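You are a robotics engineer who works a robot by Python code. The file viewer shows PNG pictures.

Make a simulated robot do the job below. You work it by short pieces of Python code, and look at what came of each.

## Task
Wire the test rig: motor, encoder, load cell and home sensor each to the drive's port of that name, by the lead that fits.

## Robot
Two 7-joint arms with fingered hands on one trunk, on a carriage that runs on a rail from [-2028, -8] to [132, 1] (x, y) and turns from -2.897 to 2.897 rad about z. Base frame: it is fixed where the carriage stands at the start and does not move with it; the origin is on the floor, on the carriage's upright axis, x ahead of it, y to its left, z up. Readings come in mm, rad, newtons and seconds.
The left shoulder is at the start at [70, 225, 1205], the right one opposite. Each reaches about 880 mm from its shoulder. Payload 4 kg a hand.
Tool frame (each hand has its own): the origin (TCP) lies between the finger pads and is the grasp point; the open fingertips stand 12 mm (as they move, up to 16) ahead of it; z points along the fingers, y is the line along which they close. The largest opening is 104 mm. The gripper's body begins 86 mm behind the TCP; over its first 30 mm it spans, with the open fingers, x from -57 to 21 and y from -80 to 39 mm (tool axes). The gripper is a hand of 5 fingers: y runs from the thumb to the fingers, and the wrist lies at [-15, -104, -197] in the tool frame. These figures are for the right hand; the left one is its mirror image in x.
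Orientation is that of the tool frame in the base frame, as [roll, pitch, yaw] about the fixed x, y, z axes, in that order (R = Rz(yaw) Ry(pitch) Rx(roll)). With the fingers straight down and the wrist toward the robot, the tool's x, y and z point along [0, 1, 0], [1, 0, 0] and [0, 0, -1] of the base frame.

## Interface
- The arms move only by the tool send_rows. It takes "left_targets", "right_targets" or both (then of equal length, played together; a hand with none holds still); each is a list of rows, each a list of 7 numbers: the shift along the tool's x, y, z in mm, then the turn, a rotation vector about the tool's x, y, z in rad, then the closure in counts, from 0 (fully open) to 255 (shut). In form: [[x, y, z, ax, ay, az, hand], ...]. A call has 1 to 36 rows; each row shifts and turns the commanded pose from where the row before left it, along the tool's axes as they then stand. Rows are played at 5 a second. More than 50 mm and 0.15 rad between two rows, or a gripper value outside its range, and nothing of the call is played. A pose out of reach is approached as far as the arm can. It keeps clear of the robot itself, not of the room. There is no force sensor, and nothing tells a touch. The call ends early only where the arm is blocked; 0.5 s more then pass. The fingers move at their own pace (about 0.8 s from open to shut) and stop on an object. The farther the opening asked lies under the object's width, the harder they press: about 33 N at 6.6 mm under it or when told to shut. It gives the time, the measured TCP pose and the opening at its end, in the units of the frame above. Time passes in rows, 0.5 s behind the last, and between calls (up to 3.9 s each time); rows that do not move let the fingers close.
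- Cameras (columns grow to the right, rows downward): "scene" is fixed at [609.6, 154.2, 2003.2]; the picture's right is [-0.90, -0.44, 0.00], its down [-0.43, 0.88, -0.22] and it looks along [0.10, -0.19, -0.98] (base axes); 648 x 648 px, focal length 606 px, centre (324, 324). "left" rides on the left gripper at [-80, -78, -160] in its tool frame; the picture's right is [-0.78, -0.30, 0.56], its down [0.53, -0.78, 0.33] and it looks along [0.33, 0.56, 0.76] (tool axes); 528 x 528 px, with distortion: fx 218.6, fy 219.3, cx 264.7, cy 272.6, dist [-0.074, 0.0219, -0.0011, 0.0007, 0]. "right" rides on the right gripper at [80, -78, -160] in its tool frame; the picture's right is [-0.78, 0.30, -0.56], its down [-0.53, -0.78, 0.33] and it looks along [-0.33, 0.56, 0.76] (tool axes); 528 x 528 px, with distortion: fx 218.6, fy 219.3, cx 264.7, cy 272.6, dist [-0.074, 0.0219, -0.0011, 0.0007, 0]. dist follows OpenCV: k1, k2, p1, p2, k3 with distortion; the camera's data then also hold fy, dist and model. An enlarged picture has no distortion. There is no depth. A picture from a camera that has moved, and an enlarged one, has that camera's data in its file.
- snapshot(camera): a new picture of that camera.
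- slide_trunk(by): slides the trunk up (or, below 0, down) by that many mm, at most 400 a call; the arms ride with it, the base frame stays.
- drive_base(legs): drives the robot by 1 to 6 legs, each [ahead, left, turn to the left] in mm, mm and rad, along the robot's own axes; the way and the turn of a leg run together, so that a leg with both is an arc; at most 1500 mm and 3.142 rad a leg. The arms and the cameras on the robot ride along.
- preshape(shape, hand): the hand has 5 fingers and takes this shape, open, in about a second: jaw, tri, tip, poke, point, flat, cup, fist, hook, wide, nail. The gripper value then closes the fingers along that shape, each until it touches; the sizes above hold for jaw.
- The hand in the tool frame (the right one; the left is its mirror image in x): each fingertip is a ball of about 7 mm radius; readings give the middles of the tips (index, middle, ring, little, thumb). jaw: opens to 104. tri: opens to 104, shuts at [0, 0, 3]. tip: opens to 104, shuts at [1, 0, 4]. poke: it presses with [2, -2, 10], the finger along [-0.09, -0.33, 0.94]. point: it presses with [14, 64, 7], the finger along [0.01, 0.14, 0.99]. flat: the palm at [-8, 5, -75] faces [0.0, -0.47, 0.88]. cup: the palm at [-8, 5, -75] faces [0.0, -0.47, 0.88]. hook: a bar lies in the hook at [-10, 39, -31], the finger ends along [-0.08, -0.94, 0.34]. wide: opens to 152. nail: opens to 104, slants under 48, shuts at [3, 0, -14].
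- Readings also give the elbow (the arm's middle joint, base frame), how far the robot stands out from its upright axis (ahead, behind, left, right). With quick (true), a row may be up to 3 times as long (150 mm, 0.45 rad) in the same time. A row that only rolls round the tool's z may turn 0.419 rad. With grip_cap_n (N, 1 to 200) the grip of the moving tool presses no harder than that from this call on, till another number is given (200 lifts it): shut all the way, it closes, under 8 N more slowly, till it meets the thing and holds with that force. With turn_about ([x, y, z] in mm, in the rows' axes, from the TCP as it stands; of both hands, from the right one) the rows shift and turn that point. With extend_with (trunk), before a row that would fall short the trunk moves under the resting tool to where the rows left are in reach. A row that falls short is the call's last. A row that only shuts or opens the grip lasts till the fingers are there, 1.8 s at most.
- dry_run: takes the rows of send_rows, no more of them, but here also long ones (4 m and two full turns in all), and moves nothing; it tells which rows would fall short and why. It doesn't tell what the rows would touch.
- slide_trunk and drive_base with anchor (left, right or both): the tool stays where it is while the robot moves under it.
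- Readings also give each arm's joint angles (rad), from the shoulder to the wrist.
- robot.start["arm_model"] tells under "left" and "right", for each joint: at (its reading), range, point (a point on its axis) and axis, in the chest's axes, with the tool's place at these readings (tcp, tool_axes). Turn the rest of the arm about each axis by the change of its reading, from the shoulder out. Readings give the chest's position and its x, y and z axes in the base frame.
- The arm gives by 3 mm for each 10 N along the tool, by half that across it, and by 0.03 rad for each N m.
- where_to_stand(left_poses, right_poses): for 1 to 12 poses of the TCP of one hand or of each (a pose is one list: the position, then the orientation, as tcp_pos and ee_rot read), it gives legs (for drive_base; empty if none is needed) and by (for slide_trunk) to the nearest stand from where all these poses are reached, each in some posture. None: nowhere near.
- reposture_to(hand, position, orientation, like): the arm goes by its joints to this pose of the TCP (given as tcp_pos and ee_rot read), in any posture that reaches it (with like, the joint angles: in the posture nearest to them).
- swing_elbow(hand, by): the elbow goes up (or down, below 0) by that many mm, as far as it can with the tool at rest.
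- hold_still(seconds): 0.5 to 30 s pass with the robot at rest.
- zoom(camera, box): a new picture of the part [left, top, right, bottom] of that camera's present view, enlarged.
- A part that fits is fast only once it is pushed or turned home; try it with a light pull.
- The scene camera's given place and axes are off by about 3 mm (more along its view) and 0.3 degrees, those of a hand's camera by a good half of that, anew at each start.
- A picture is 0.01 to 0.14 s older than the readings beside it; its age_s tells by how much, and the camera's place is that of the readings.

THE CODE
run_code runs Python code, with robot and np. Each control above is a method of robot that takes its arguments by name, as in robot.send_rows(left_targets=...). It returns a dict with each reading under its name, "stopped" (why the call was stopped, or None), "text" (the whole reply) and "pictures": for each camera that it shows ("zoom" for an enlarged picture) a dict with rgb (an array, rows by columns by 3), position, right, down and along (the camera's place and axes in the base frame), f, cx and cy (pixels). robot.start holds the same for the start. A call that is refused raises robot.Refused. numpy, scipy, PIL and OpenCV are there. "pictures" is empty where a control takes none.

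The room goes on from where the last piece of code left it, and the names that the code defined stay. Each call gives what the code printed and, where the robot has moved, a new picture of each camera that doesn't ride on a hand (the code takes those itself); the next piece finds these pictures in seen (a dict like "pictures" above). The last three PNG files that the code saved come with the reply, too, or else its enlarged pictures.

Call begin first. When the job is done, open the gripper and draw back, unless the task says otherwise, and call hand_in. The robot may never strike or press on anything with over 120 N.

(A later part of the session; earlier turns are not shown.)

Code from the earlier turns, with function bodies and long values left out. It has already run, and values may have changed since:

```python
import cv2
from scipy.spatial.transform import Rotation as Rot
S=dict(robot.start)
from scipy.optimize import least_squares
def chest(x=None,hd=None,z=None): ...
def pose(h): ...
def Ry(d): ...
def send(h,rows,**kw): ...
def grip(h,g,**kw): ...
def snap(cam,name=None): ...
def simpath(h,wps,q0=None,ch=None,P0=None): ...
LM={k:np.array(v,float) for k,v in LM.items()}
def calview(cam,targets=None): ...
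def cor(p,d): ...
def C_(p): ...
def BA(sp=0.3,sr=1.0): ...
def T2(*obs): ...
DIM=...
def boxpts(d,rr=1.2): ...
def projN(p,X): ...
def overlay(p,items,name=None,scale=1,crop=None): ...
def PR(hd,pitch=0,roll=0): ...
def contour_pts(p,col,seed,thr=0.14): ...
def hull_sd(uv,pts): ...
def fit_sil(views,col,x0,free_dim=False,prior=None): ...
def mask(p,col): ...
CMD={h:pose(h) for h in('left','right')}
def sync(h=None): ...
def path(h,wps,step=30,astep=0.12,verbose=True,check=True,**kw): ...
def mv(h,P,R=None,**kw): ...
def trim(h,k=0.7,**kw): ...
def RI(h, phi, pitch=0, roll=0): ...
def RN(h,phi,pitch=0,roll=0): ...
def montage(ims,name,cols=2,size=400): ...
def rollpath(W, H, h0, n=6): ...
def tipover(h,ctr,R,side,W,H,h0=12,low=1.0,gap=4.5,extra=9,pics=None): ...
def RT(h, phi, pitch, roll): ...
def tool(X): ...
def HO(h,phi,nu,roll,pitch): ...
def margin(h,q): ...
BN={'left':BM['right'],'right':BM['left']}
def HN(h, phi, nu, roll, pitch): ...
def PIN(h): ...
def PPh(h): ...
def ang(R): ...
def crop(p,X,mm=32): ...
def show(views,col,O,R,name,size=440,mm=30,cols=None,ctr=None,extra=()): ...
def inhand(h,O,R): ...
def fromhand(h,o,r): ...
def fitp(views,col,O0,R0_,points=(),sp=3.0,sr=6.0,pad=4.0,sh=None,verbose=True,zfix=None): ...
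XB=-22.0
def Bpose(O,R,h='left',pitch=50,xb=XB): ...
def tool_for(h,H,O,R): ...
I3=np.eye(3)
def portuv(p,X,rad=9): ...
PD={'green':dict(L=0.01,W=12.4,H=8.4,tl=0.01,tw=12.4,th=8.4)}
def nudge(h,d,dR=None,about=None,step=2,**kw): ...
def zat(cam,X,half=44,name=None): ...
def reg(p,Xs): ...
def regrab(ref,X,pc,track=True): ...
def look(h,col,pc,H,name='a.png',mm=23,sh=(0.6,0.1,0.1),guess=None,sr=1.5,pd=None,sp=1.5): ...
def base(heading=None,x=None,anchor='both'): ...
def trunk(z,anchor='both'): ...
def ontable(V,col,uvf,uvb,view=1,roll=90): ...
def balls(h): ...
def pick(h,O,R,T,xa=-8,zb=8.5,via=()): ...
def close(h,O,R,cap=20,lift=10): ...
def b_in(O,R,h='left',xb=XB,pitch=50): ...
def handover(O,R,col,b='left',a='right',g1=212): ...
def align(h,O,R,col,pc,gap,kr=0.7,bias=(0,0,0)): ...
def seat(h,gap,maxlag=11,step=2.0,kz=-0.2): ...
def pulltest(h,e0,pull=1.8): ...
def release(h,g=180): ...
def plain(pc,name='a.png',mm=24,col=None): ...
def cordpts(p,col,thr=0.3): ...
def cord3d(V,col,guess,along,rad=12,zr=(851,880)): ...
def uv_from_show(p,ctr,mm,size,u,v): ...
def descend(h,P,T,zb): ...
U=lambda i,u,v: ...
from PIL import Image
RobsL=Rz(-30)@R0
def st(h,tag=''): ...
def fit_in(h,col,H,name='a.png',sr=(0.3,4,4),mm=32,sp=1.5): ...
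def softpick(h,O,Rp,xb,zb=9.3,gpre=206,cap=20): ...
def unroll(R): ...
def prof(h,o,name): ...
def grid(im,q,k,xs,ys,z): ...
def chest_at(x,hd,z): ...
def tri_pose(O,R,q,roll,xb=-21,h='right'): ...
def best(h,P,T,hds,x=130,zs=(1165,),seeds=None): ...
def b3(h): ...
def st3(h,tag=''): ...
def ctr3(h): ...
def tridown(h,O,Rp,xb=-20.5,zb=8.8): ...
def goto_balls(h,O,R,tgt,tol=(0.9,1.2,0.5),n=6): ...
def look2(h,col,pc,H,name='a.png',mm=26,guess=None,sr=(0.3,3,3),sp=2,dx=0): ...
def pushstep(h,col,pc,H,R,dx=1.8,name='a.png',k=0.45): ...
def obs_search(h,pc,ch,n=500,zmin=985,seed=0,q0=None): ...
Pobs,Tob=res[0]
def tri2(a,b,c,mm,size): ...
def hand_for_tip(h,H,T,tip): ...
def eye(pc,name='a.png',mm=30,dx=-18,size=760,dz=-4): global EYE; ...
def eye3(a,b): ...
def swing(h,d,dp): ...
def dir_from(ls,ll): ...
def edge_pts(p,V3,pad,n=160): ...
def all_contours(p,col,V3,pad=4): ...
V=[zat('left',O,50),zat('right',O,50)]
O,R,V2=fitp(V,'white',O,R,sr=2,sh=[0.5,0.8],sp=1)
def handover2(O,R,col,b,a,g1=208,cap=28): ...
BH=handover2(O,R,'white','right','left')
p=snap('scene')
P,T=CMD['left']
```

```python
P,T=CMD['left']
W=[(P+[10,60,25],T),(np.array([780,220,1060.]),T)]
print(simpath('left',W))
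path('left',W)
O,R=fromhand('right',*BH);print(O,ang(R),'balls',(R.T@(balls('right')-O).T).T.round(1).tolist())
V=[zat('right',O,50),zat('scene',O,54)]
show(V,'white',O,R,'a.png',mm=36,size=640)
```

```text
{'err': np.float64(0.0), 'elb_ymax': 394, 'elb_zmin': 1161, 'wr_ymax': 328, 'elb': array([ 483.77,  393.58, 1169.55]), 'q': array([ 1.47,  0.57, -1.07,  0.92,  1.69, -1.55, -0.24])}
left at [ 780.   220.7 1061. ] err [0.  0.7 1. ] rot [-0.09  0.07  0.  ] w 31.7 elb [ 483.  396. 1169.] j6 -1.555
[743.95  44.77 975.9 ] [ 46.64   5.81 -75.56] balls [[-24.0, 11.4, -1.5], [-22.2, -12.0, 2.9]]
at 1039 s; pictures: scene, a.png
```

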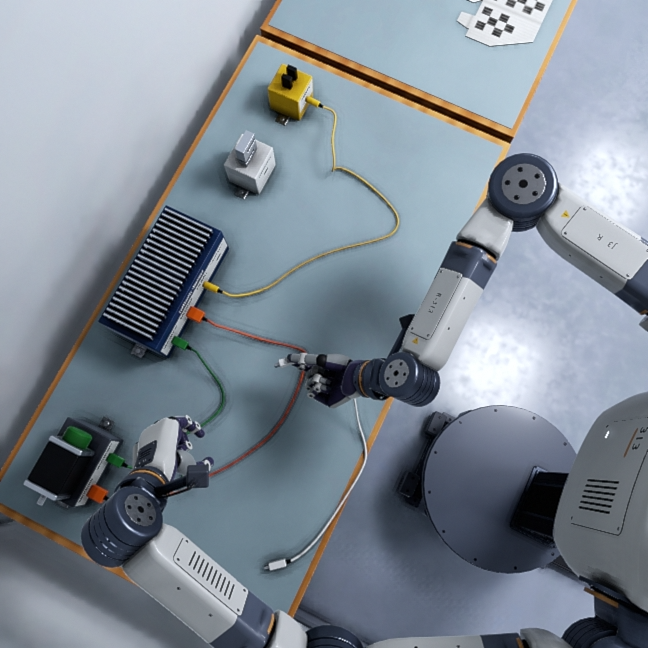

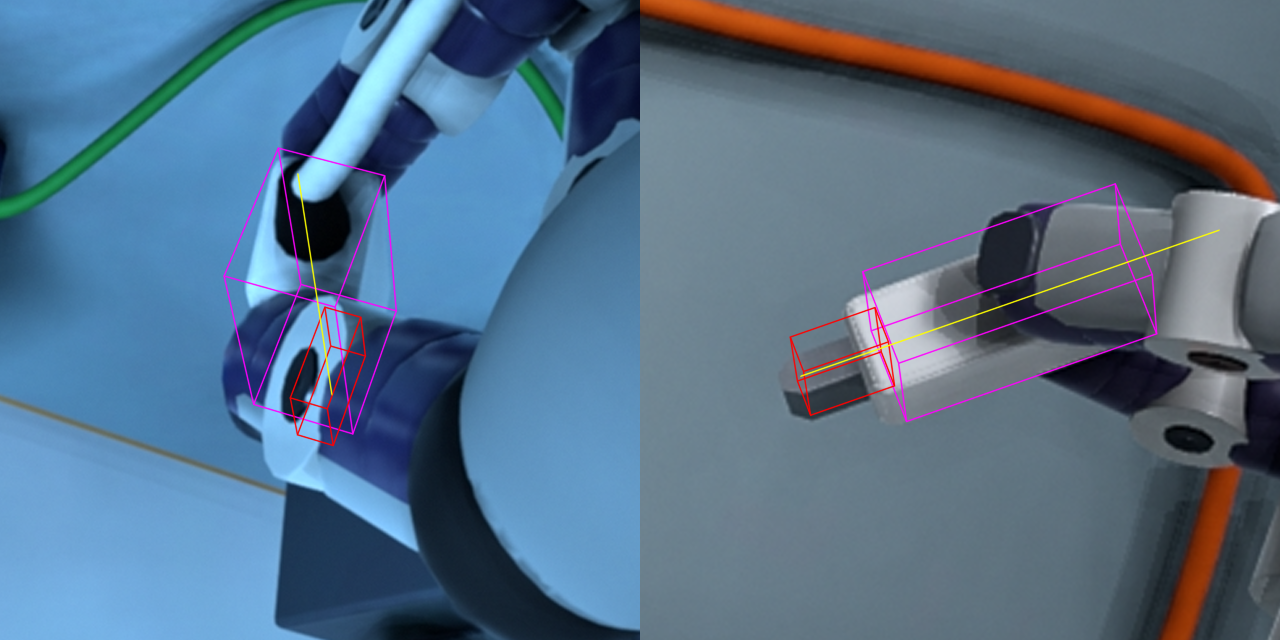

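```python
O,R=fromhand('right',*BH)
V=[zat('right',O,50),zat('scene',O,54)]
O2,R2,V2=fitp(V,'white',O+[1,2,0],PR(45,0,-78),sr=[4,4,4],sh=[0.3,1.0],sp=2);show(V2,'white',O2,R2,'a.png',size=640,mm=36)
print('balls',(R2.T@(balls('right')-O2).T).T.round(1).tolist())
Tn=Ry(-50)@BN['right']
Hn=(None,None)
T=pose('right')[1]
print('nominal R',ang(T@Tn.T))
W=[tool_for('right',BH,[725,-30,980],PR(25,0,-40)),tool_for('right',BH,[700,-150,975],PR(0,0,0)),tool_for('right',BH,[690,-290,965],PR(-10,0,0))]
for i in range(3):
    s=simpath('right',W[:i+1]);print(s,margin('right',s['q']))
```

```text
plug [745.08  46.56 979.41] hd,pitch,roll [ 47.21   7.84 -73.93] d [ 0.13 -0.21  3.5   4.22 -4.04 -7.07] shifts [-0.06  0.07  0.09  0.63] sd [0.68 0.62 0.46 1.32 0.65 1.31]
balls [[-26.9, 13.5, -2.7], [-24.3, -9.6, 2.5]]
nominal R [ 47.46   2.61 -76.91]
{'err': np.float64(0.0), 'elb_ymax': -344, 'elb_zmin': 1160, 'wr_ymax': -30, 'elb': array([ 480.87, -397.39, 1160.25]), 'q': array([ 1.44,  0.58, -1.53,  1.92,  1.03, -1.09, -1.18])} [1.53 0.99 1.03 0.59 1.83 0.92 1.82]
{'err': np.float64(0.0), 'elb_ymax': -344, 'elb_zmin': 1130, 'wr_ymax': -30, 'elb': array([ 349.68, -518.2 , 1130.28]), 'q': array([ 1.14,  1.09, -1.33,  2.11,  1.04, -0.56, -0.79])} [1.83 1.48 1.23 0.4  1.82 1.45 2.22]
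{'err': np.float64(0.0), 'elb_ymax': -344, 'elb_zmin': 1130, 'wr_ymax': -30, 'elb': array([ 259.37, -557.61, 1168.15]), 'q': array([ 1.11,  1.4 , -1.36,  2.09,  1.26, -0.38, -0.99])} [1.86 1.17 1.2  0.42 1.6  1.63 2.01]
at 1039 s; pictures: a.png
```

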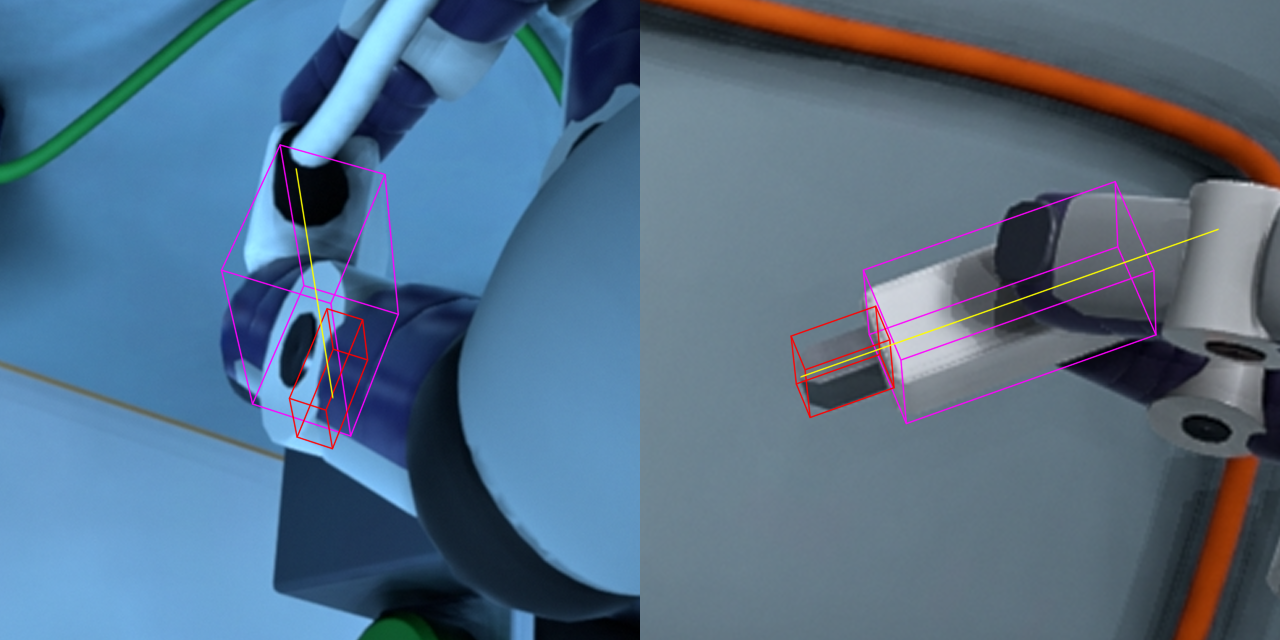

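```python
path('right',[W[0]+(15,),W[1]+(15,)],astep=0.07)
st('right')
O,R=fromhand('right',*BH)
V=[zat('right',O,50),zat('scene',O,54)]
show(V,'white',O,R,'a.png',mm=36,size=640)
```

```text
right at [ 674.8 -149.9  977.9] err [0.49 0.38 0.77] rot [ 0.01 -0.38  0.04] w 9.0 elb [ 348. -519. 1121.] j6 -0.583
 h [124.5 129.4] err [0.5 0.4 0.8] w 9.0 [[1.1, 11.6, 4.0], [-2.6, -12.0, 1.7]]
at 1044 s; pictures: scene, a.png
```

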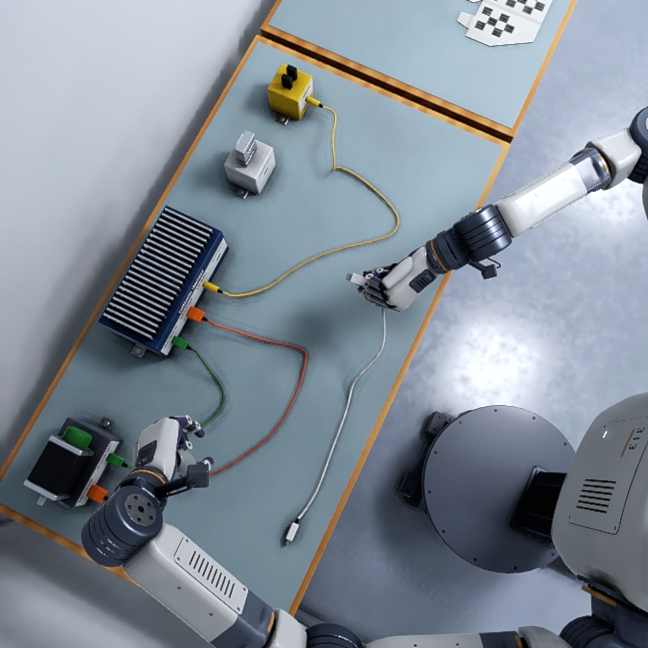

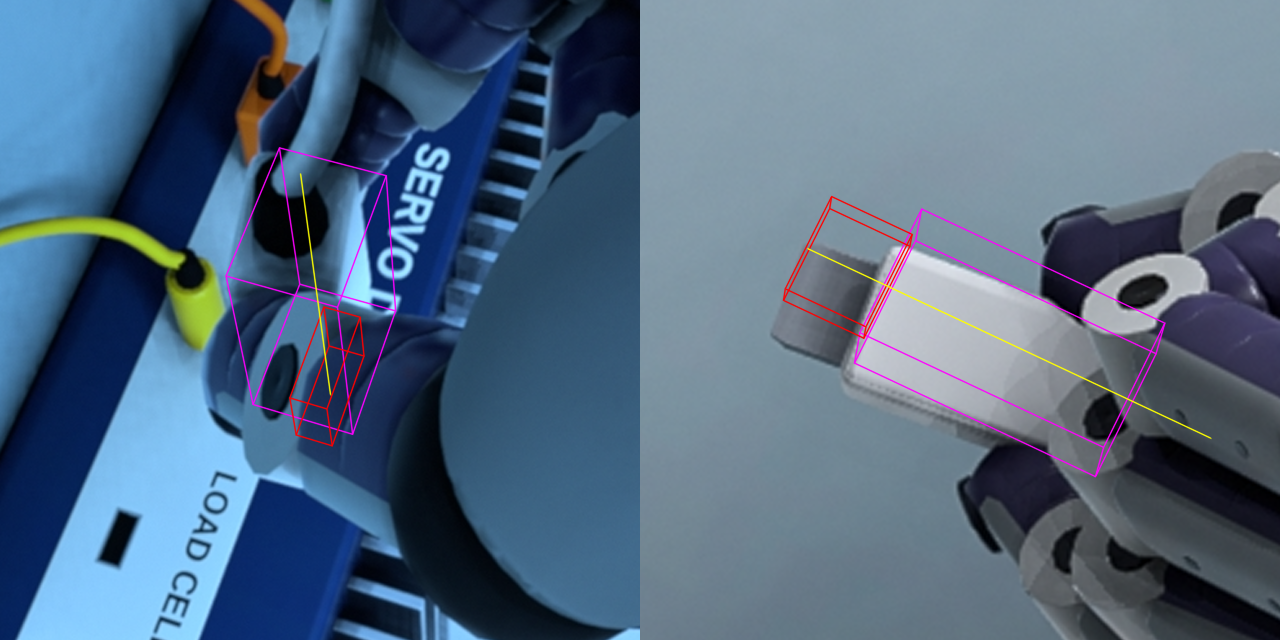

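```python
W=[tool_for('right',BH,[720,-270,965],PR(-5,0,0)),tool_for('right',BH,[850,-295,950],PR(0,0,0))]
s=simpath('right',W);print(s,margin('right',s['q']))
path('right',[W[0]+(15,),W[1]+(15,)],astep=0.07)
st('right')
O,R=fromhand('right',*BH)
V=[zat('right',O,50),zat('scene',O,54)]
show(V,'white',O,R,'a.png',mm=36,size=640)
```

```text
{'err': np.float64(0.0), 'elb_ymax': -493, 'elb_zmin': 1101, 'wr_ymax': -295, 'elb': array([ 380.78, -493.36, 1101.42]), 'q': array([ 1.1 ,  0.96, -1.13,  1.36,  1.95, -0.71, -1.92])} [1.87 1.36 1.44 1.16 0.91 1.3  1.09]
right at [ 824.7 -295.1  954.5] err [0.39 0.18 2.37] rot [ 0.2  -0.02 -0.1 ] w 8.8 elb [ 379. -496. 1108.] j6 -0.691
 h [101.2 105.9] err [0.4 0.2 2.4] w 8.8 [[1.1, 11.6, 4.0], [-2.6, -12.0, 1.7]]
at 1048 s; pictures: scene, a.png
```

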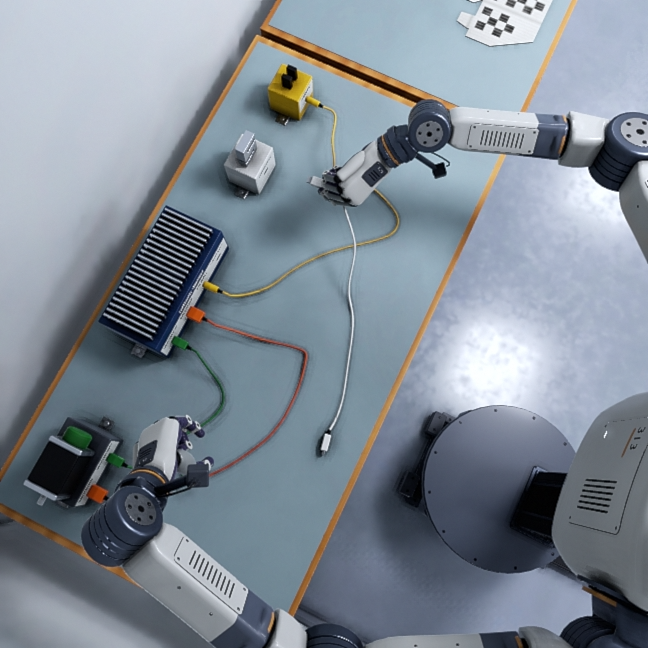

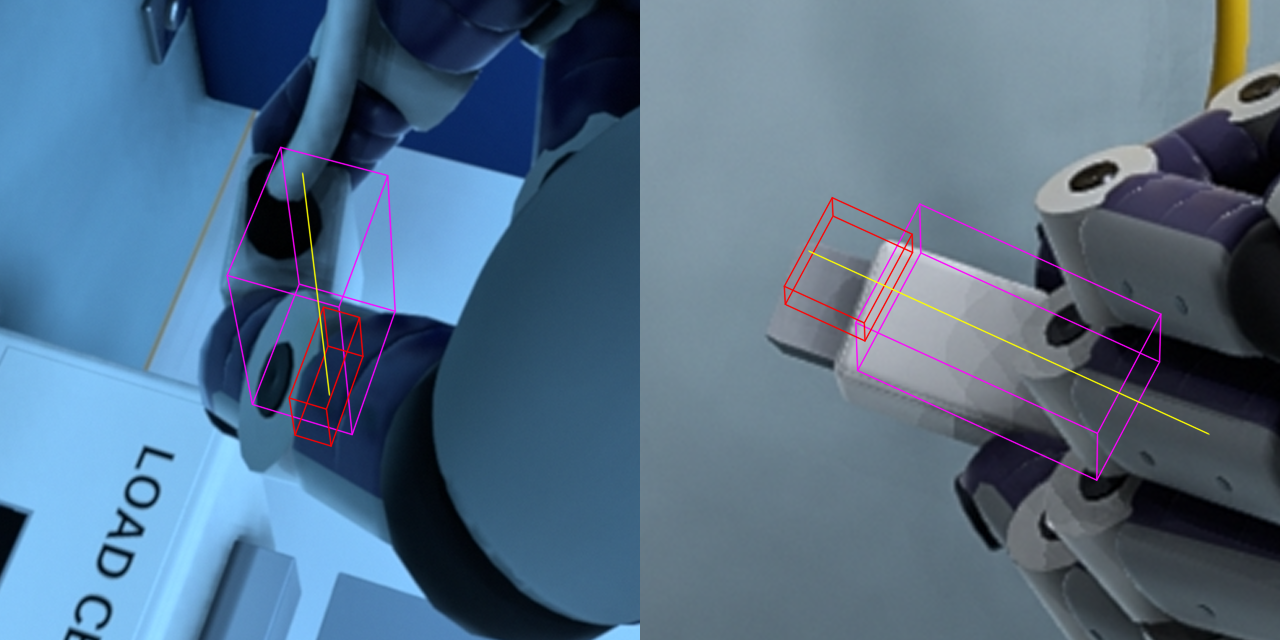

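```python
pc=np.array(LM['lc'],float);print(pc,RobsL,Tob,Pobs)
camL=np.array([-80,-78,-160.]);al=np.array([0.33,0.56,0.76])
for nm,(P,T) in dict(a=(np.array([868,-70,945.]),RobsL),b=(np.array(Pobs),Tob)).items():
    c=P+T@camL;d=pc-c;print(nm,'cam',c,'dist',np.linalg.norm(d),'dir',d/np.linalg.norm(d),'off-axis',np.degrees(np.arccos(d@(T@al)/np.linalg.norm(d))),'wrist',P+T@[15,-104,-197])
    for (x,hd,z) in((120,0,1190),(125,0,1150),(125,8,1150),(125,5,1150)):
        ch=chest(x,np.radians(hd),z)
        s=simpath('left',[(P,T)],ch=ch);print('  ',x,hd,z,s['err'],s['elb'],margin('left',s['q']))
for (x,hd,z) in((120,0,1190),(125,0,1150),(125,8,1150),(125,5,1150),(125,8,1130),(125,12,1130)):
    ch=chest(x,np.radians(hd),z)
    s=simpath('right',[tool_for('right',BH,pc,I3)],ch=ch);print('R',x,hd,z,s['err'],s['elb'],margin('right',s['q']))
print(S['chest position'],S['robot x, y, heading'])
```

```text
[ 957.23 -295.23  890.02] [[ 0.5   0.87  0.  ]
 [ 0.87 -0.5   0.  ]
 [ 0.    0.   -1.  ]] [[ 0.68  0.49  0.54]
 [ 0.73 -0.46 -0.5 ]
 [ 0.    0.74 -0.67]] [901.02 -86.42 992.57]
a cam [ 760.45 -100.28 1105.  ] dist 350.6337340898285 dir [ 0.56 -0.56 -0.61] off-axis 34.15452174820692 wrist [ 785.43   -5.01 1142.  ]
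   120 0 1190 0.0 [ 523.84  181.04 1138.77] [1.56 0.33 1.27 0.6  1.73 1.04 2.81]
   125 0 1150 0.0 [ 532.28  190.8  1117.16] [1.51 0.36 1.28 0.67 1.72 0.97 2.78]
   125 8 1150 4.3 [ 488.29  131.69 1144.85] [1.41 0.02 1.   0.22 1.29 1.11 2.97]
   125 5 1150 0.0 [ 506.35  153.24 1130.82] [1.47 0.14 1.28 0.39 1.64 1.03 2.94]
b cam [ 721.32  -28.97 1042.47] dist 387.02726560468153 dir [ 0.61 -0.69 -0.39] off-axis 29.815950972707157 wrist [ 753.07   71.16 1048.51]
   120 0 1190 0.0 [ 493.34  259.61 1039.02] [1.89 0.55 1.53 0.95 1.53 1.83 2.58]
   125 0 1150 0.0 [ 501.93  267.12 1008.49] [1.86 0.57 1.57 1.04 1.79 1.75 2.86]
   125 8 1150 0.0 [ 477.6   233.46 1019.47] [1.83 0.32 1.62 0.8  1.4  1.72 2.35]
   125 5 1150 0.0 [ 488.72  250.89 1018.71] [1.82 0.43 1.55 0.9  1.53 1.76 2.57]
R 120 0 1190 0.0 [ 482.38 -366.62 1087.76] [1.76 0.88 1.5  0.43 0.75 1.09 0.57]
R 125 0 1150 0.0 [ 476.66 -393.97 1059.93] [1.74 0.97 1.47 0.62 0.79 1.11 0.72]
R 125 8 1150 0.0 [ 476.97 -424.01 1058.73] [1.83 1.25 1.48 0.86 0.76 1.18 0.8 ]
R 125 5 1150 0.0 [ 476.44 -414.84 1057.42] [1.79 1.15 1.47 0.78 0.78 1.16 0.78]
R 125 8 1130 0.0 [ 476.51 -428.06 1047.32] [1.8  1.27 1.47 0.88 0.78 1.17 0.85]
R 125 12 1130 0.0 [ 477.56 -437.09 1052.13] [1.84 1.4  1.48 0.97 0.73 1.2  0.86]
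[120.0, 0.2, 1192.6] [116.9, -0.3, -0.001]
at 1048 s; pictures: none, as the robot has not moved
```

```python
r=obs_search('left',pc,chest(120,0,1150),rmax=640,amax=38,zmin=985)
print(type(r));print(r if not isinstance(r,list) else r[:3])
```

```text
554 [ 927. -175.  994.] cam [ 741. -190. 1049.] dir [ 0.75 -0.36 -0.55] e 0.0 [1.76 0.18 1.51 0.68 2.65 1.51 1.92] z [ 0.67 -0.24 -0.7 ]
558 [ 927. -162.  994.] cam [ 741. -151. 1052.] dir [ 0.7  -0.47 -0.53] e 0.0 [1.96 0.1  2.11 0.75 2.83 1.67 2.7 ] z [ 0.63 -0.4  -0.67]
563 [ 923. -116.  994.] cam [ 748.  -50. 1050.] dir [ 0.58 -0.68 -0.45] e 0.0 [1.89 0.38 1.78 0.77 1.26 1.79 2.37] z [ 0.48 -0.66 -0.58]
564 [ 925. -140.  991.] cam [ 760. -173. 1091.] dir [ 0.64 -0.4  -0.65] e 0.0 [1.71 0.25 1.46 0.78 2.83 1.27 1.77] z [ 0.55 -0.27 -0.79]
564 [ 923. -142.  988.] cam [ 747. -160. 1071.] dir [ 0.68 -0.44 -0.59] e 0.0 [1.84 0.25 1.66 0.83 2.73 1.4  1.93] z [ 0.59 -0.32 -0.74]
565 [ 919. -161.  990.] cam [ 740. -116. 1053.] dir [ 0.67 -0.55 -0.5 ] e 0.0 [2.03 0.1  2.23 0.76 2.19 1.79 2.88] z [ 0.54 -0.64 -0.54]
567 [ 905. -147.  987.] cam [ 736.  -61. 1036.] dir [ 0.62 -0.66 -0.41] e 0.0 [1.87 0.31 1.87 0.68 1.15 1.58 1.94] z [ 0.44 -0.62 -0.65]
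569 [ 923. -166.  990.] cam [ 750. -156. 1079.] dir [ 0.66 -0.44 -0.6 ] e 0.0 [1.85 0.19 1.8  0.74 2.81 1.55 2.16] z [ 0.53 -0.45 -0.72]
570 [929. -93. 994.] cam [ 758. -107. 1086.] dir [ 0.59 -0.56 -0.58] e 0.0 [1.73 0.38 1.56 0.87 2.49 1.36 2.39] z [ 0.5  -0.22 -0.84]
575 [ 909. -164.  986.] cam [ 744. -101. 1067.] dir [ 0.63 -0.57 -0.52] e 0.0 [1.94 0.24 1.94 0.75 1.97 1.74 2.93] z [ 0.41 -0.7  -0.58]
575 [ 924. -116.  987.] cam [ 781. -105. 1119.] dir [ 0.51 -0.55 -0.66] e 0.0 [1.73 0.34 1.63 0.77 2.33 1.36 2.18] z [ 0.33 -0.48 -0.81]
575 [ 919. -119.  999.] cam [ 741.  -61. 1054.] dir [ 0.6  -0.65 -0.46] e 0.0 [1.77 0.43 1.59 0.8  1.53 1.72 2.55] z [ 0.52 -0.48 -0.7 ]
<class 'list'>
[(array([ 927.22, -174.97,  993.95]), array([[ 0.36,  0.65,  0.67],
       [ 0.93, -0.27, -0.24],
       [ 0.03,  0.71, -0.7 ]])), (array([ 923.06, -115.62,  993.51]), array([[ 0.63,  0.61,  0.48],
       [ 0.72, -0.23, -0.66],
       [-0.29,  0.76, -0.58]])), (array([ 924.63, -139.61,  991.12]), array([[ 0.16,  0.82,  0.55],
       [ 0.96, -0.01, -0.27],
       [-0.21,  0.57, -0.79]]))]
at 1048 s; pictures: none, as the robot has not moved
```

```python
trunk(1155)
Wl=[(np.array([850,60,1060.]),Tob),(np.array(Pobs,float),Tob)]
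print(simpath('left',Wl))
path('left',Wl)
O,R=fromhand('right',*BH)
V=[zat('right',O,50),zat('scene',O,54),zat('left',O,44)]
O2,R2,V2=fitp(V,'white',O+[1,4,0],PR(2,0,0),sr=[5,5,5],sh=[0.5,1.0,0.8],sp=3);show(V2,'white',O2,R2,'a.png',size=520,mm=32)
print('balls',(R2.T@(balls('right')-O2).T).T.round(1).tolist())
```

```text
chest [119.7, 0.6, 1155.8] elbows [486.7, 389.0, 1148.6] [382.7, -496.5, 1091.0]
{'err': np.float64(0.0), 'elb_ymax': 418, 'elb_zmin': 1003, 'wr_ymax': 312, 'elb': array([ 495.77,  259.1 , 1009.15]), 'q': array([ 1.09,  0.15, -0.95,  1.04,  1.15, -0.26, -0.27])}
left at [902.  -84.9 992.3] err [ 0.98  1.52 -0.27] rot [ 0.22  0.1  -0.26] w 31.7 elb [ 498.  257. 1012.] j6 -0.265
plug [ 851.18 -290.08  950.9 ] hd,pitch,roll [ 4.43 -1.6  -6.49] d [ 0.39  0.2  -0.44 -6.52  1.46  2.52] shifts [ 0.19  0.03  0.43 -1.    0.05  0.93] sd [0.49 0.57 0.48 1.05 0.58 0.85]
balls [[-24.7, 9.3, -0.8], [-24.7, -14.6, 1.3]]
at 1053 s; pictures: scene, a.png
```

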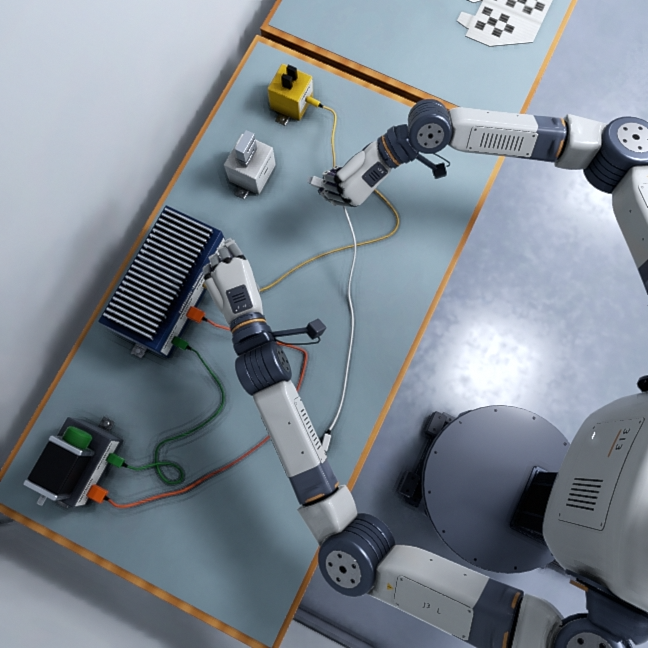

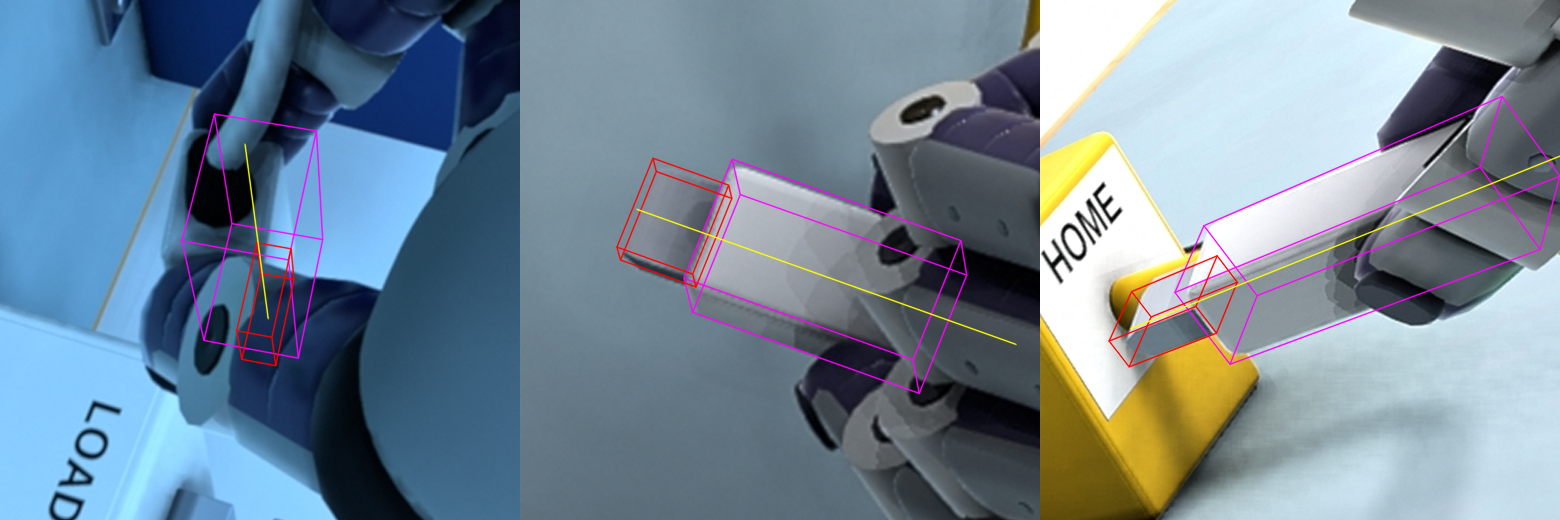

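```python
BH=inhand('right',O2,R2@Ry(-2))
P,T=tool_for('right',BH,pc+[-45,0,0],I3);print(P,'cam',P+T@[80,-78,-160])
path('right',[(P+[-5,0,25],T,12),(P,T,6)],astep=0.06);trim('right');st('right')
O,R=fromhand('right',*BH)
REF=[reg(zat('scene',pc+[-20,0,0],54),[pc]),reg(zat('left',pc+[-20,0,0],44),[pc])]
Vr=eye(pc,dx=-35,mm=42,dz=0)
```

```text
[ 884.9  -297.73  892.44] cam [ 709.16 -374.84  927.84]
right at [ 884.9 -298.8  892.5] err [ 0.   -1.07  0.06] rot [ 0.01  0.08 -0.02] w 8.9 elb [ 426. -445. 1049.] j6 -0.723
right at [ 884.8 -296.7  891.5] err [-0.1   1.03 -0.94] rot [-0.1   0.1  -0.03] w 8.9 elb [ 424. -449. 1048.] j6 -0.721
 h [39.4 41.6] err [-0.1  1.  -0.9] w 8.9 [[1.1, 11.6, 4.0], [-2.6, -12.0, 1.7]]
 reg scene [-0.01  0.45] mm; area mm2 20.9
 reg left [-1.72  0.58] mm; area mm2 53.8
 drift px [-0.13 -0.04] score 0.993
at 1056 s; pictures: scene, a.png
```

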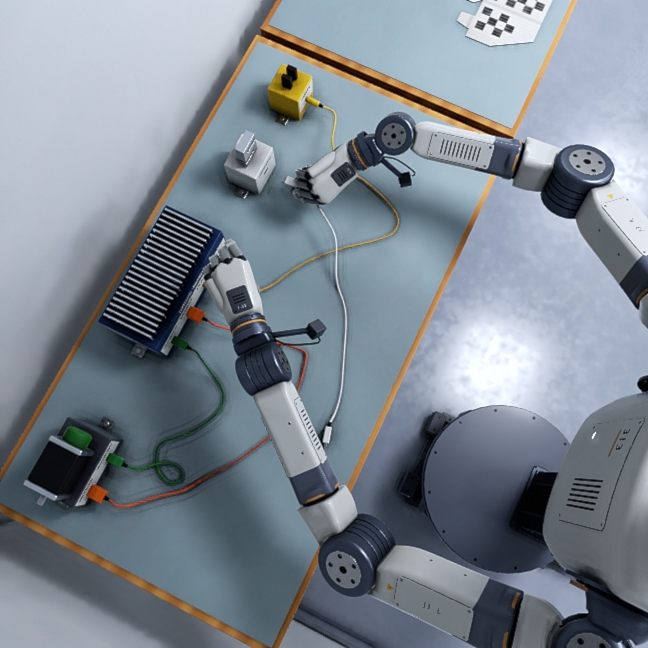

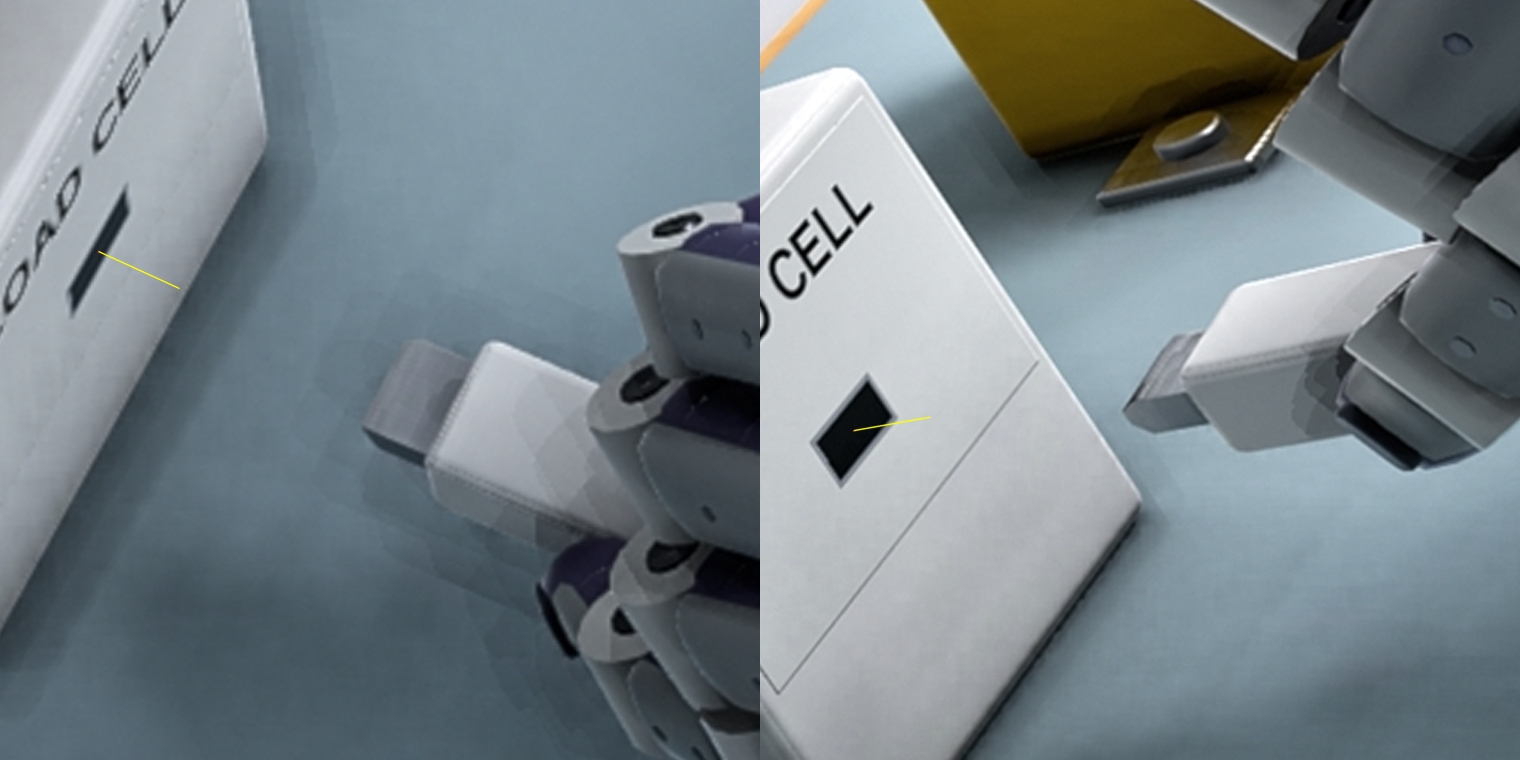

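```python
a=eye3((493,341),(1243,283));b=eye3((427,457),(1183,378));c=eye3((413,339),(1171,336));d=eye3((363,425),(1122,410))
print(a-pc,b-pc,c-pc,d-pc,'body y-edge',b-a,'tip edge',d-c)
O,R=look2('right','white',pc,BH,sr=(4,4,4),sp=2.5,dx=-6)
print(DIM['white'],PD['white'])
```

```text
[-45.63  -7.4    5.32] [-44.81   7.44   3.58] [-36.74  -5.33   1.67] [-35.72   5.78   0.03] body y-edge [ 0.82 14.85 -1.74] tip edge [ 1.02 11.12 -1.64]
 drift px [ 0.02 -0.25] score 0.991
plug [ 912.67 -295.22  889.64] hd,pitch,roll [ 0.98  1.46 -2.75] d [ 0.55 -1.    0.61 -2.64 -1.58  0.98] shifts [ 0.02 -0.01 -0.02  0.02] sd [0.17 0.32 0.25 1.25 0.8  0.85]
tip-port [-34.56   0.18  -0.13] face gap 44.56 balls in plug [-25.2  -1.3   1.2]
{'L': 30, 'W': 16, 'H': 12, 'tl': 10, 'tw': 12, 'th': 4.5} {'L': 0.01, 'W': 13, 'H': 5.3, 'tl': 0.01, 'tw': 13, 'th': 5.3}
at 1056 s; pictures: a.png
```

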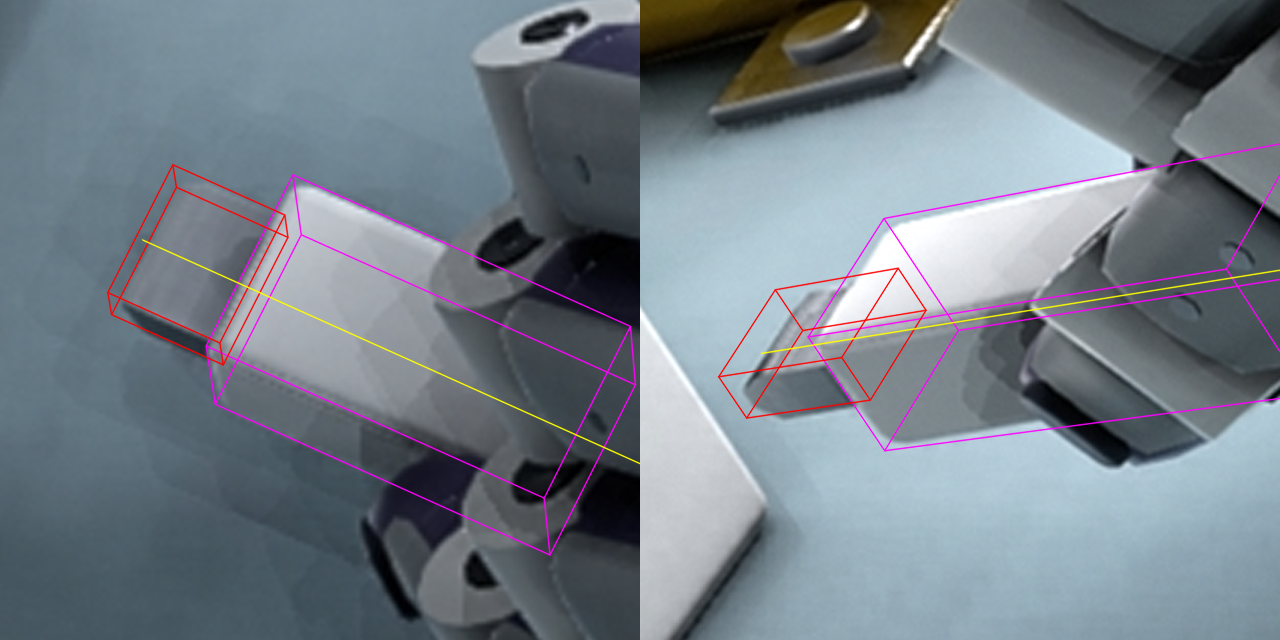

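```python
from scipy.ndimage import map_coordinates, gaussian_filter
def edgeline(p,A,B,w=1.3,n=24,sign=0,ch=None):
    q=C_(p);a,b=projN(q,np.array([A,B],float));sc=q['f']/((np.array(A)-q['position'])@q['along'])
    t=(b-a)/np.linalg.norm(b-a);nn=np.array([-t[1],t[0]])
    im=gaussian_filter(p['rgb'].astype(float),(1.0,1.0,0))
    s=np.arange(-w*sc,w*sc,0.2);pts=[];wt=[]
    for u in np.linspace(0,1,n):
        c=a+(b-a)*u;prof=np.zeros((len(s),3))
        for k in(-1,0,1):
            xy=c+k*t+np.outer(s,nn)
            prof+=np.stack([map_coordinates(im[:,:,j],[xy[:,1],xy[:,0]],order=1) for j in range(3)],1)/3
        g=np.linalg.norm(prof[5:]-prof[:-5],axis=1);ss=(s[5:]+s[:-5])/2
        i=g.argmax();m=(np.abs(ss-ss[i])<2.5)&(g>0.6*g[i]);s0=(ss[m]*g[m]).sum()/g[m].sum()
        pts.append(c+s0*nn);wt.append(g[i])
    pts=np.array(pts);u=(pts-a)@t;v=(pts-a)@nn
    r=least_squares(lambda x:x[0]+x[1]*(u-u.mean())-v,[np.median(v),0],loss='soft_l1',f_scale=0.3)
    res=np.median(np.abs(r.fun))
    e=[a+t*uu+nn*(r.x[0]+r.x[1]*(uu-u.mean())) for uu in(u[0],u[-1])]
    return np.array(e),res,np.median(wt),r.x[0]/sc,np.degrees(r.x[1]),pts
def ray_(p,uv):
    q=C_(p);d=q['along']+q['right']*(uv[0]-q['cx'])/q['f']+q['down']*(uv[1]-q['cy'])/q['f'];return d/np.linalg.norm(d)
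def edges_R(Vr,O,R,spec,name='a.png',mm=22,prior=6):
    L=[];ims=[np.ascontiguousarray(v['rgb']).copy() for v in Vr];E=[]
    for i,ax,A,B,w in spec:
        e,res,g,off,da,pts=edgeline(Vr[i],O+R@np.array(A,float),O+R@np.array(B,float),w)
        n=np.cross(ray_(Vr[i],e[0]),ray_(Vr[i],e[1]));n/=np.linalg.norm(n);ln=np.linalg.norm(e[1]-e[0])
        sd=max(res,0.08)*3/ln;L.append((n,ax,sd));E.append((i,e))
        print(i,'xyz'[ax],A,'res %.2f g %.1f off %.2f dang %.1f sd %.1f'%(res,g,off,da,np.degrees(sd)))
    def f(x):
        Rr=R@Rot.from_rotvec(np.radians(x)).as_matrix()
        return np.r_[[n@Rr[:,ax]/sd for n,ax,sd in L],x/prior]
    s=least_squares(f,np.zeros(3));Rr=R@Rot.from_rotvec(np.radians(s.x)).as_matrix()
    print('R',ang(Rr),'resid',s.fun[:-3].round(1),'sd(roll,pitch,hd)',np.sqrt(np.diag(np.linalg.inv(s.jac.T@s.jac))))
    out=[]
    for i,p in enumerate(Vr):
        uv,r=crop(p,O+R@[-6,0,0],mm);size=720;k=size/(2*r);M=np.array([[k,0,size/2-k*uv[0]],[0,k,size/2-k*uv[1]]])
        im=cv2.warpAffine(ims[i],M,(size,size),flags=cv2.INTER_CUBIC)
        for j,e in E:
            if j==i:
                ee=e*k+M[:,2];cv2.line(im,tuple((ee[0]*16).astype(int)),tuple((ee[1]*16).astype(int)),(255,0,0),1,cv2.LINE_AA,4)
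        out.append(im)
    montage(out,name,len(out),720);return Rr,E
Vr=[regrab(r,O,pc) for r in REF]
Og=O+[-0.6,0.2,-0.5]
spec=[(0,0,[-2,-7.8,5.8],[-12,-7.8,5.8],1.2),(0,1,[-0.2,-5,5.8],[-0.2,5,5.8],1.0),(0,0,[1,6,-2.2],[7,6,-2.2],1.0),
      (1,0,[-2,-7.8,5.8],[-24,-7.8,5.8],1.2),(1,0,[-2,7.8,-5.8],[-14,7.8,-5.8],1.2),(1,1,[-0.2,-6,5.8],[-0.2,6,5.8],1.0),(1,2,[-0.2,7.8,-4.5],[-0.2,7.8,4],1.0),(1,0,[1,6,-2.2],[7,6,-2.2],1.0)]
Rr,E=edges_R(Vr,Og,R,spec)
```

```text
drift px [-0.07 -0.06] score 0.995
0 x [-2, -7.8, 5.8] res 0.04 g 52.8 off -0.56 dang -1.0 sd 0.5
0 y [-0.2, -5, 5.8] res 0.12 g 39.5 off 0.45 dang -0.4 sd 0.7
0 x [1, 6, -2.2] res 0.31 g 26.6 off 0.32 dang -4.3 sd 3.0
1 x [-2, -7.8, 5.8] res 0.59 g 32.3 off -0.51 dang -1.0 sd 1.0
1 x [-2, 7.8, -5.8] res 0.53 g 39.1 off -0.70 dang 0.1 sd 1.7
1 y [-0.2, -6, 5.8] res 0.15 g 35.0 off 0.45 dang 1.5 sd 0.7
1 z [-0.2, 7.8, -4.5] res 0.19 g 30.6 off -0.48 dang -5.4 sd 1.0
1 x [1, 6, -2.2] res 0.15 g 48.3 off -0.01 dang -0.5 sd 1.0
R [ 0.64 -0.9  -3.21] resid [-0.8  0.6  1.2  0.9  1.3 -1.5  2.3 -1.3] sd(roll,pitch,hd) [0.85 0.71 0.46]
at 1056 s; pictures: a.png
```

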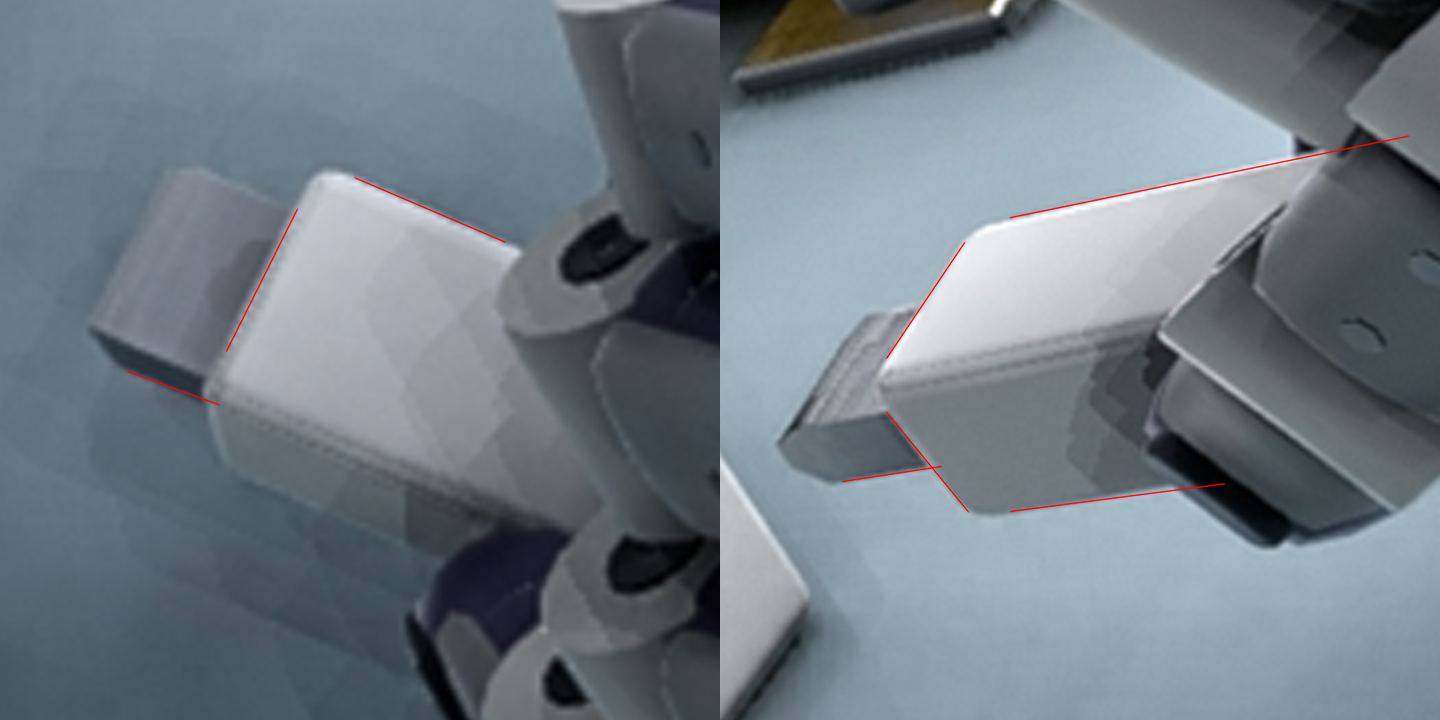

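```python
O=pc+[-45.0,0.1,-1.1];R=PR(0.6,-0.9,-3.8)
BH=inhand('right',O,R)
align('right',O,R,'white',pc,14,kr=1.0);st('right')
O,R=fromhand('right',*BH);print(O-pc,ang(R))
align('right',O,R,'white',pc,4.5,kr=0.6);st('right')
O,R=fromhand('right',*BH);print(O-pc,ang(R))
Vr=eye(pc,dx=-12,mm=24,dz=0)
```

```text
right at [ 905.8 -297.8  893. ] err [-0.02 -0.06  0.05] rot [-0.27  0.1   0.08] w 8.9 elb [ 439. -427. 1041.] j6 -0.777
 h [41.7 42.4] err [-0.  -0.1  0. ] w 8.9 [[1.1, 11.6, 4.0], [-2.6, -12.0, 1.7]]
[-23.95  -1.1    0.92] [ 0.11 -0.   -0.17]
right at [ 915.6 -296.9  892.8] err [ 0.33 -0.28  0.77] rot [-0.37  0.1   0.03] w 8.8 elb [ 452. -408. 1043.] j6 -0.805
 h [41.5 39.6] err [ 0.3 -0.3  0.8] w 8.8 [[1.1, 11.6, 4.0], [-0.3, -13.0, 2.8]]
[-14.15  -0.26   0.72] [-0.01 -0.   -0.17]
 drift px [-0.   0.3] score 0.98
at 1061 s; pictures: scene, a.png
```

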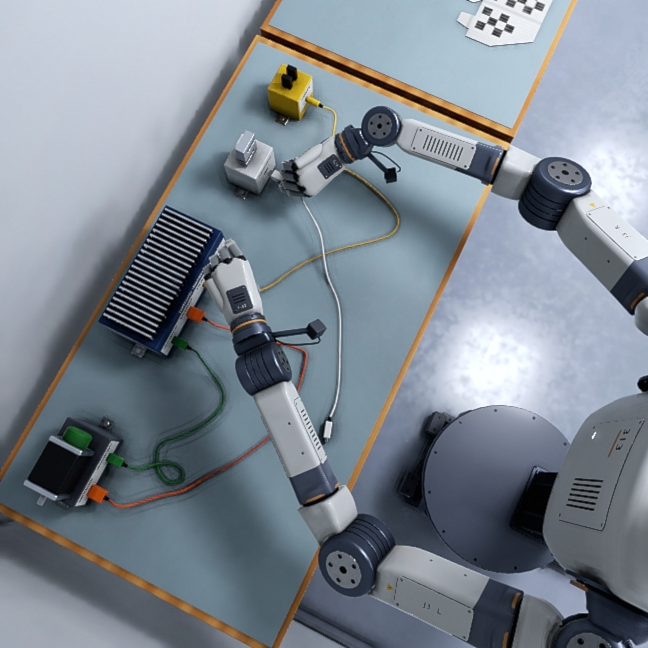

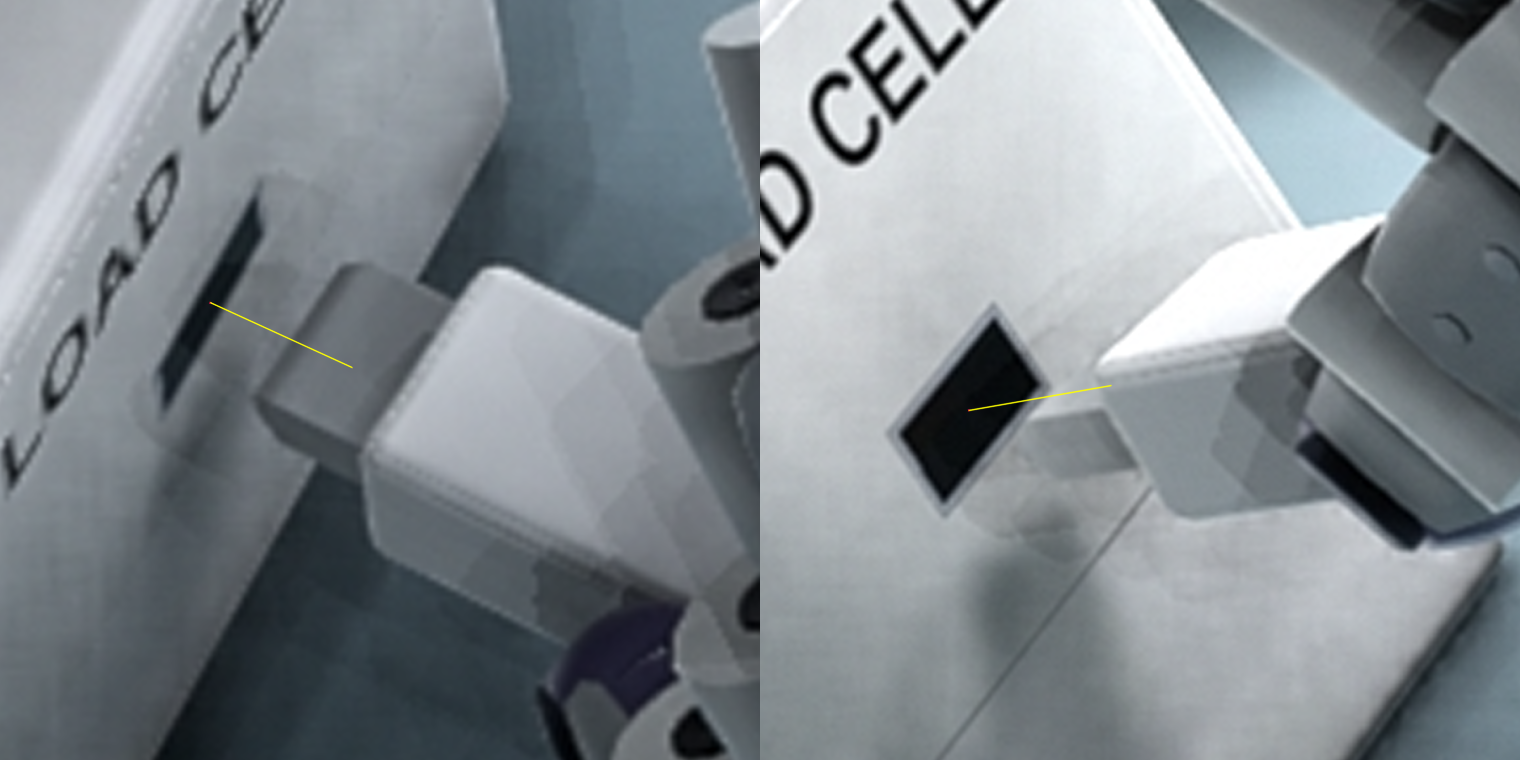

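```python
send('right',[[0,0,0,0,0,0,255]]*5);st('right')
a=eye3((490,268),(1240,243));b=eye3((365,450),(1097,366));c=eye3((378,545),(1180,516))
print(a-pc,b-pc,c-pc,'body y-edge',b-a,'z edge',b-c)
Og=pc+[-14.5,-0.3,-0.3];Rg=PR(-1,0,8)
Vr=[regrab(r,Og,pc) for r in REF]
show(Vr,'white',Og,Rg,'b.png',size=700,mm=22,ctr=Og)
spec=[(0,0,[-2,-7.8,5.8],[-11,-7.8,5.8],1.2),(0,1,[-0.2,-5,5.8],[-0.2,5,5.8],1.0),(0,0,[-2,7.8,-5.8],[-13,7.8,-5.8],1.2),
      (1,0,[-2,7.8,-5.8],[-12,7.8,-5.8],1.2),(1,1,[-0.2,-6,5.8],[-0.2,6,5.8],1.0),(1,2,[-0.2,7.8,-4.5],[-0.2,7.8,4],1.0),(1,0,[-2,7.6,5.0],[-12,7.6,5.0],1.2)]
Rr,E=edges_R(Vr,Og,Rg,spec)
```

```text
h [41.3 41.1] err [ 0.1 -0.2  0.6] w 8.8 [[1.1, 11.6, 4.0], [-1.9, -11.3, 2.3]]
[-16.09  -8.53   3.47] [-15.13   6.61   5.13] [-15.44   7.91  -5.49] body y-edge [ 0.96 15.14  1.66] z edge [ 0.32 -1.3  10.63]
 drift px [0.06 0.31] score 0.976
0 x [-2, -7.8, 5.8] res 0.03 g 69.6 off 0.46 dang 0.5 sd 0.5
0 y [-0.2, -5, 5.8] res 0.03 g 51.4 off -0.40 dang -0.8 sd 0.5
0 x [-2, 7.8, -5.8] res 0.06 g 22.1 off 0.58 dang 0.9 sd 0.4
1 x [-2, 7.8, -5.8] res 0.06 g 30.9 off 0.62 dang -0.4 sd 0.4
1 y [-0.2, -6, 5.8] res 0.05 g 30.7 off -0.78 dang -1.2 sd 0.4
1 z [-0.2, 7.8, -4.5] res 0.81 g 13.7 off -0.01 dang -2.8 sd 4.3
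1 x [-2, 7.6, 5.0] res 0.37 g 29.4 off 0.22 dang 0.8 sd 1.8
R [-1.53 -0.51  6.65] resid [ 0.3  1.5  1.2 -0.8 -0.4  0.3  0.5] sd(roll,pitch,hd) [0.53 0.48 0.43]
at 1062 s; pictures: scene, b.png, a.png
```

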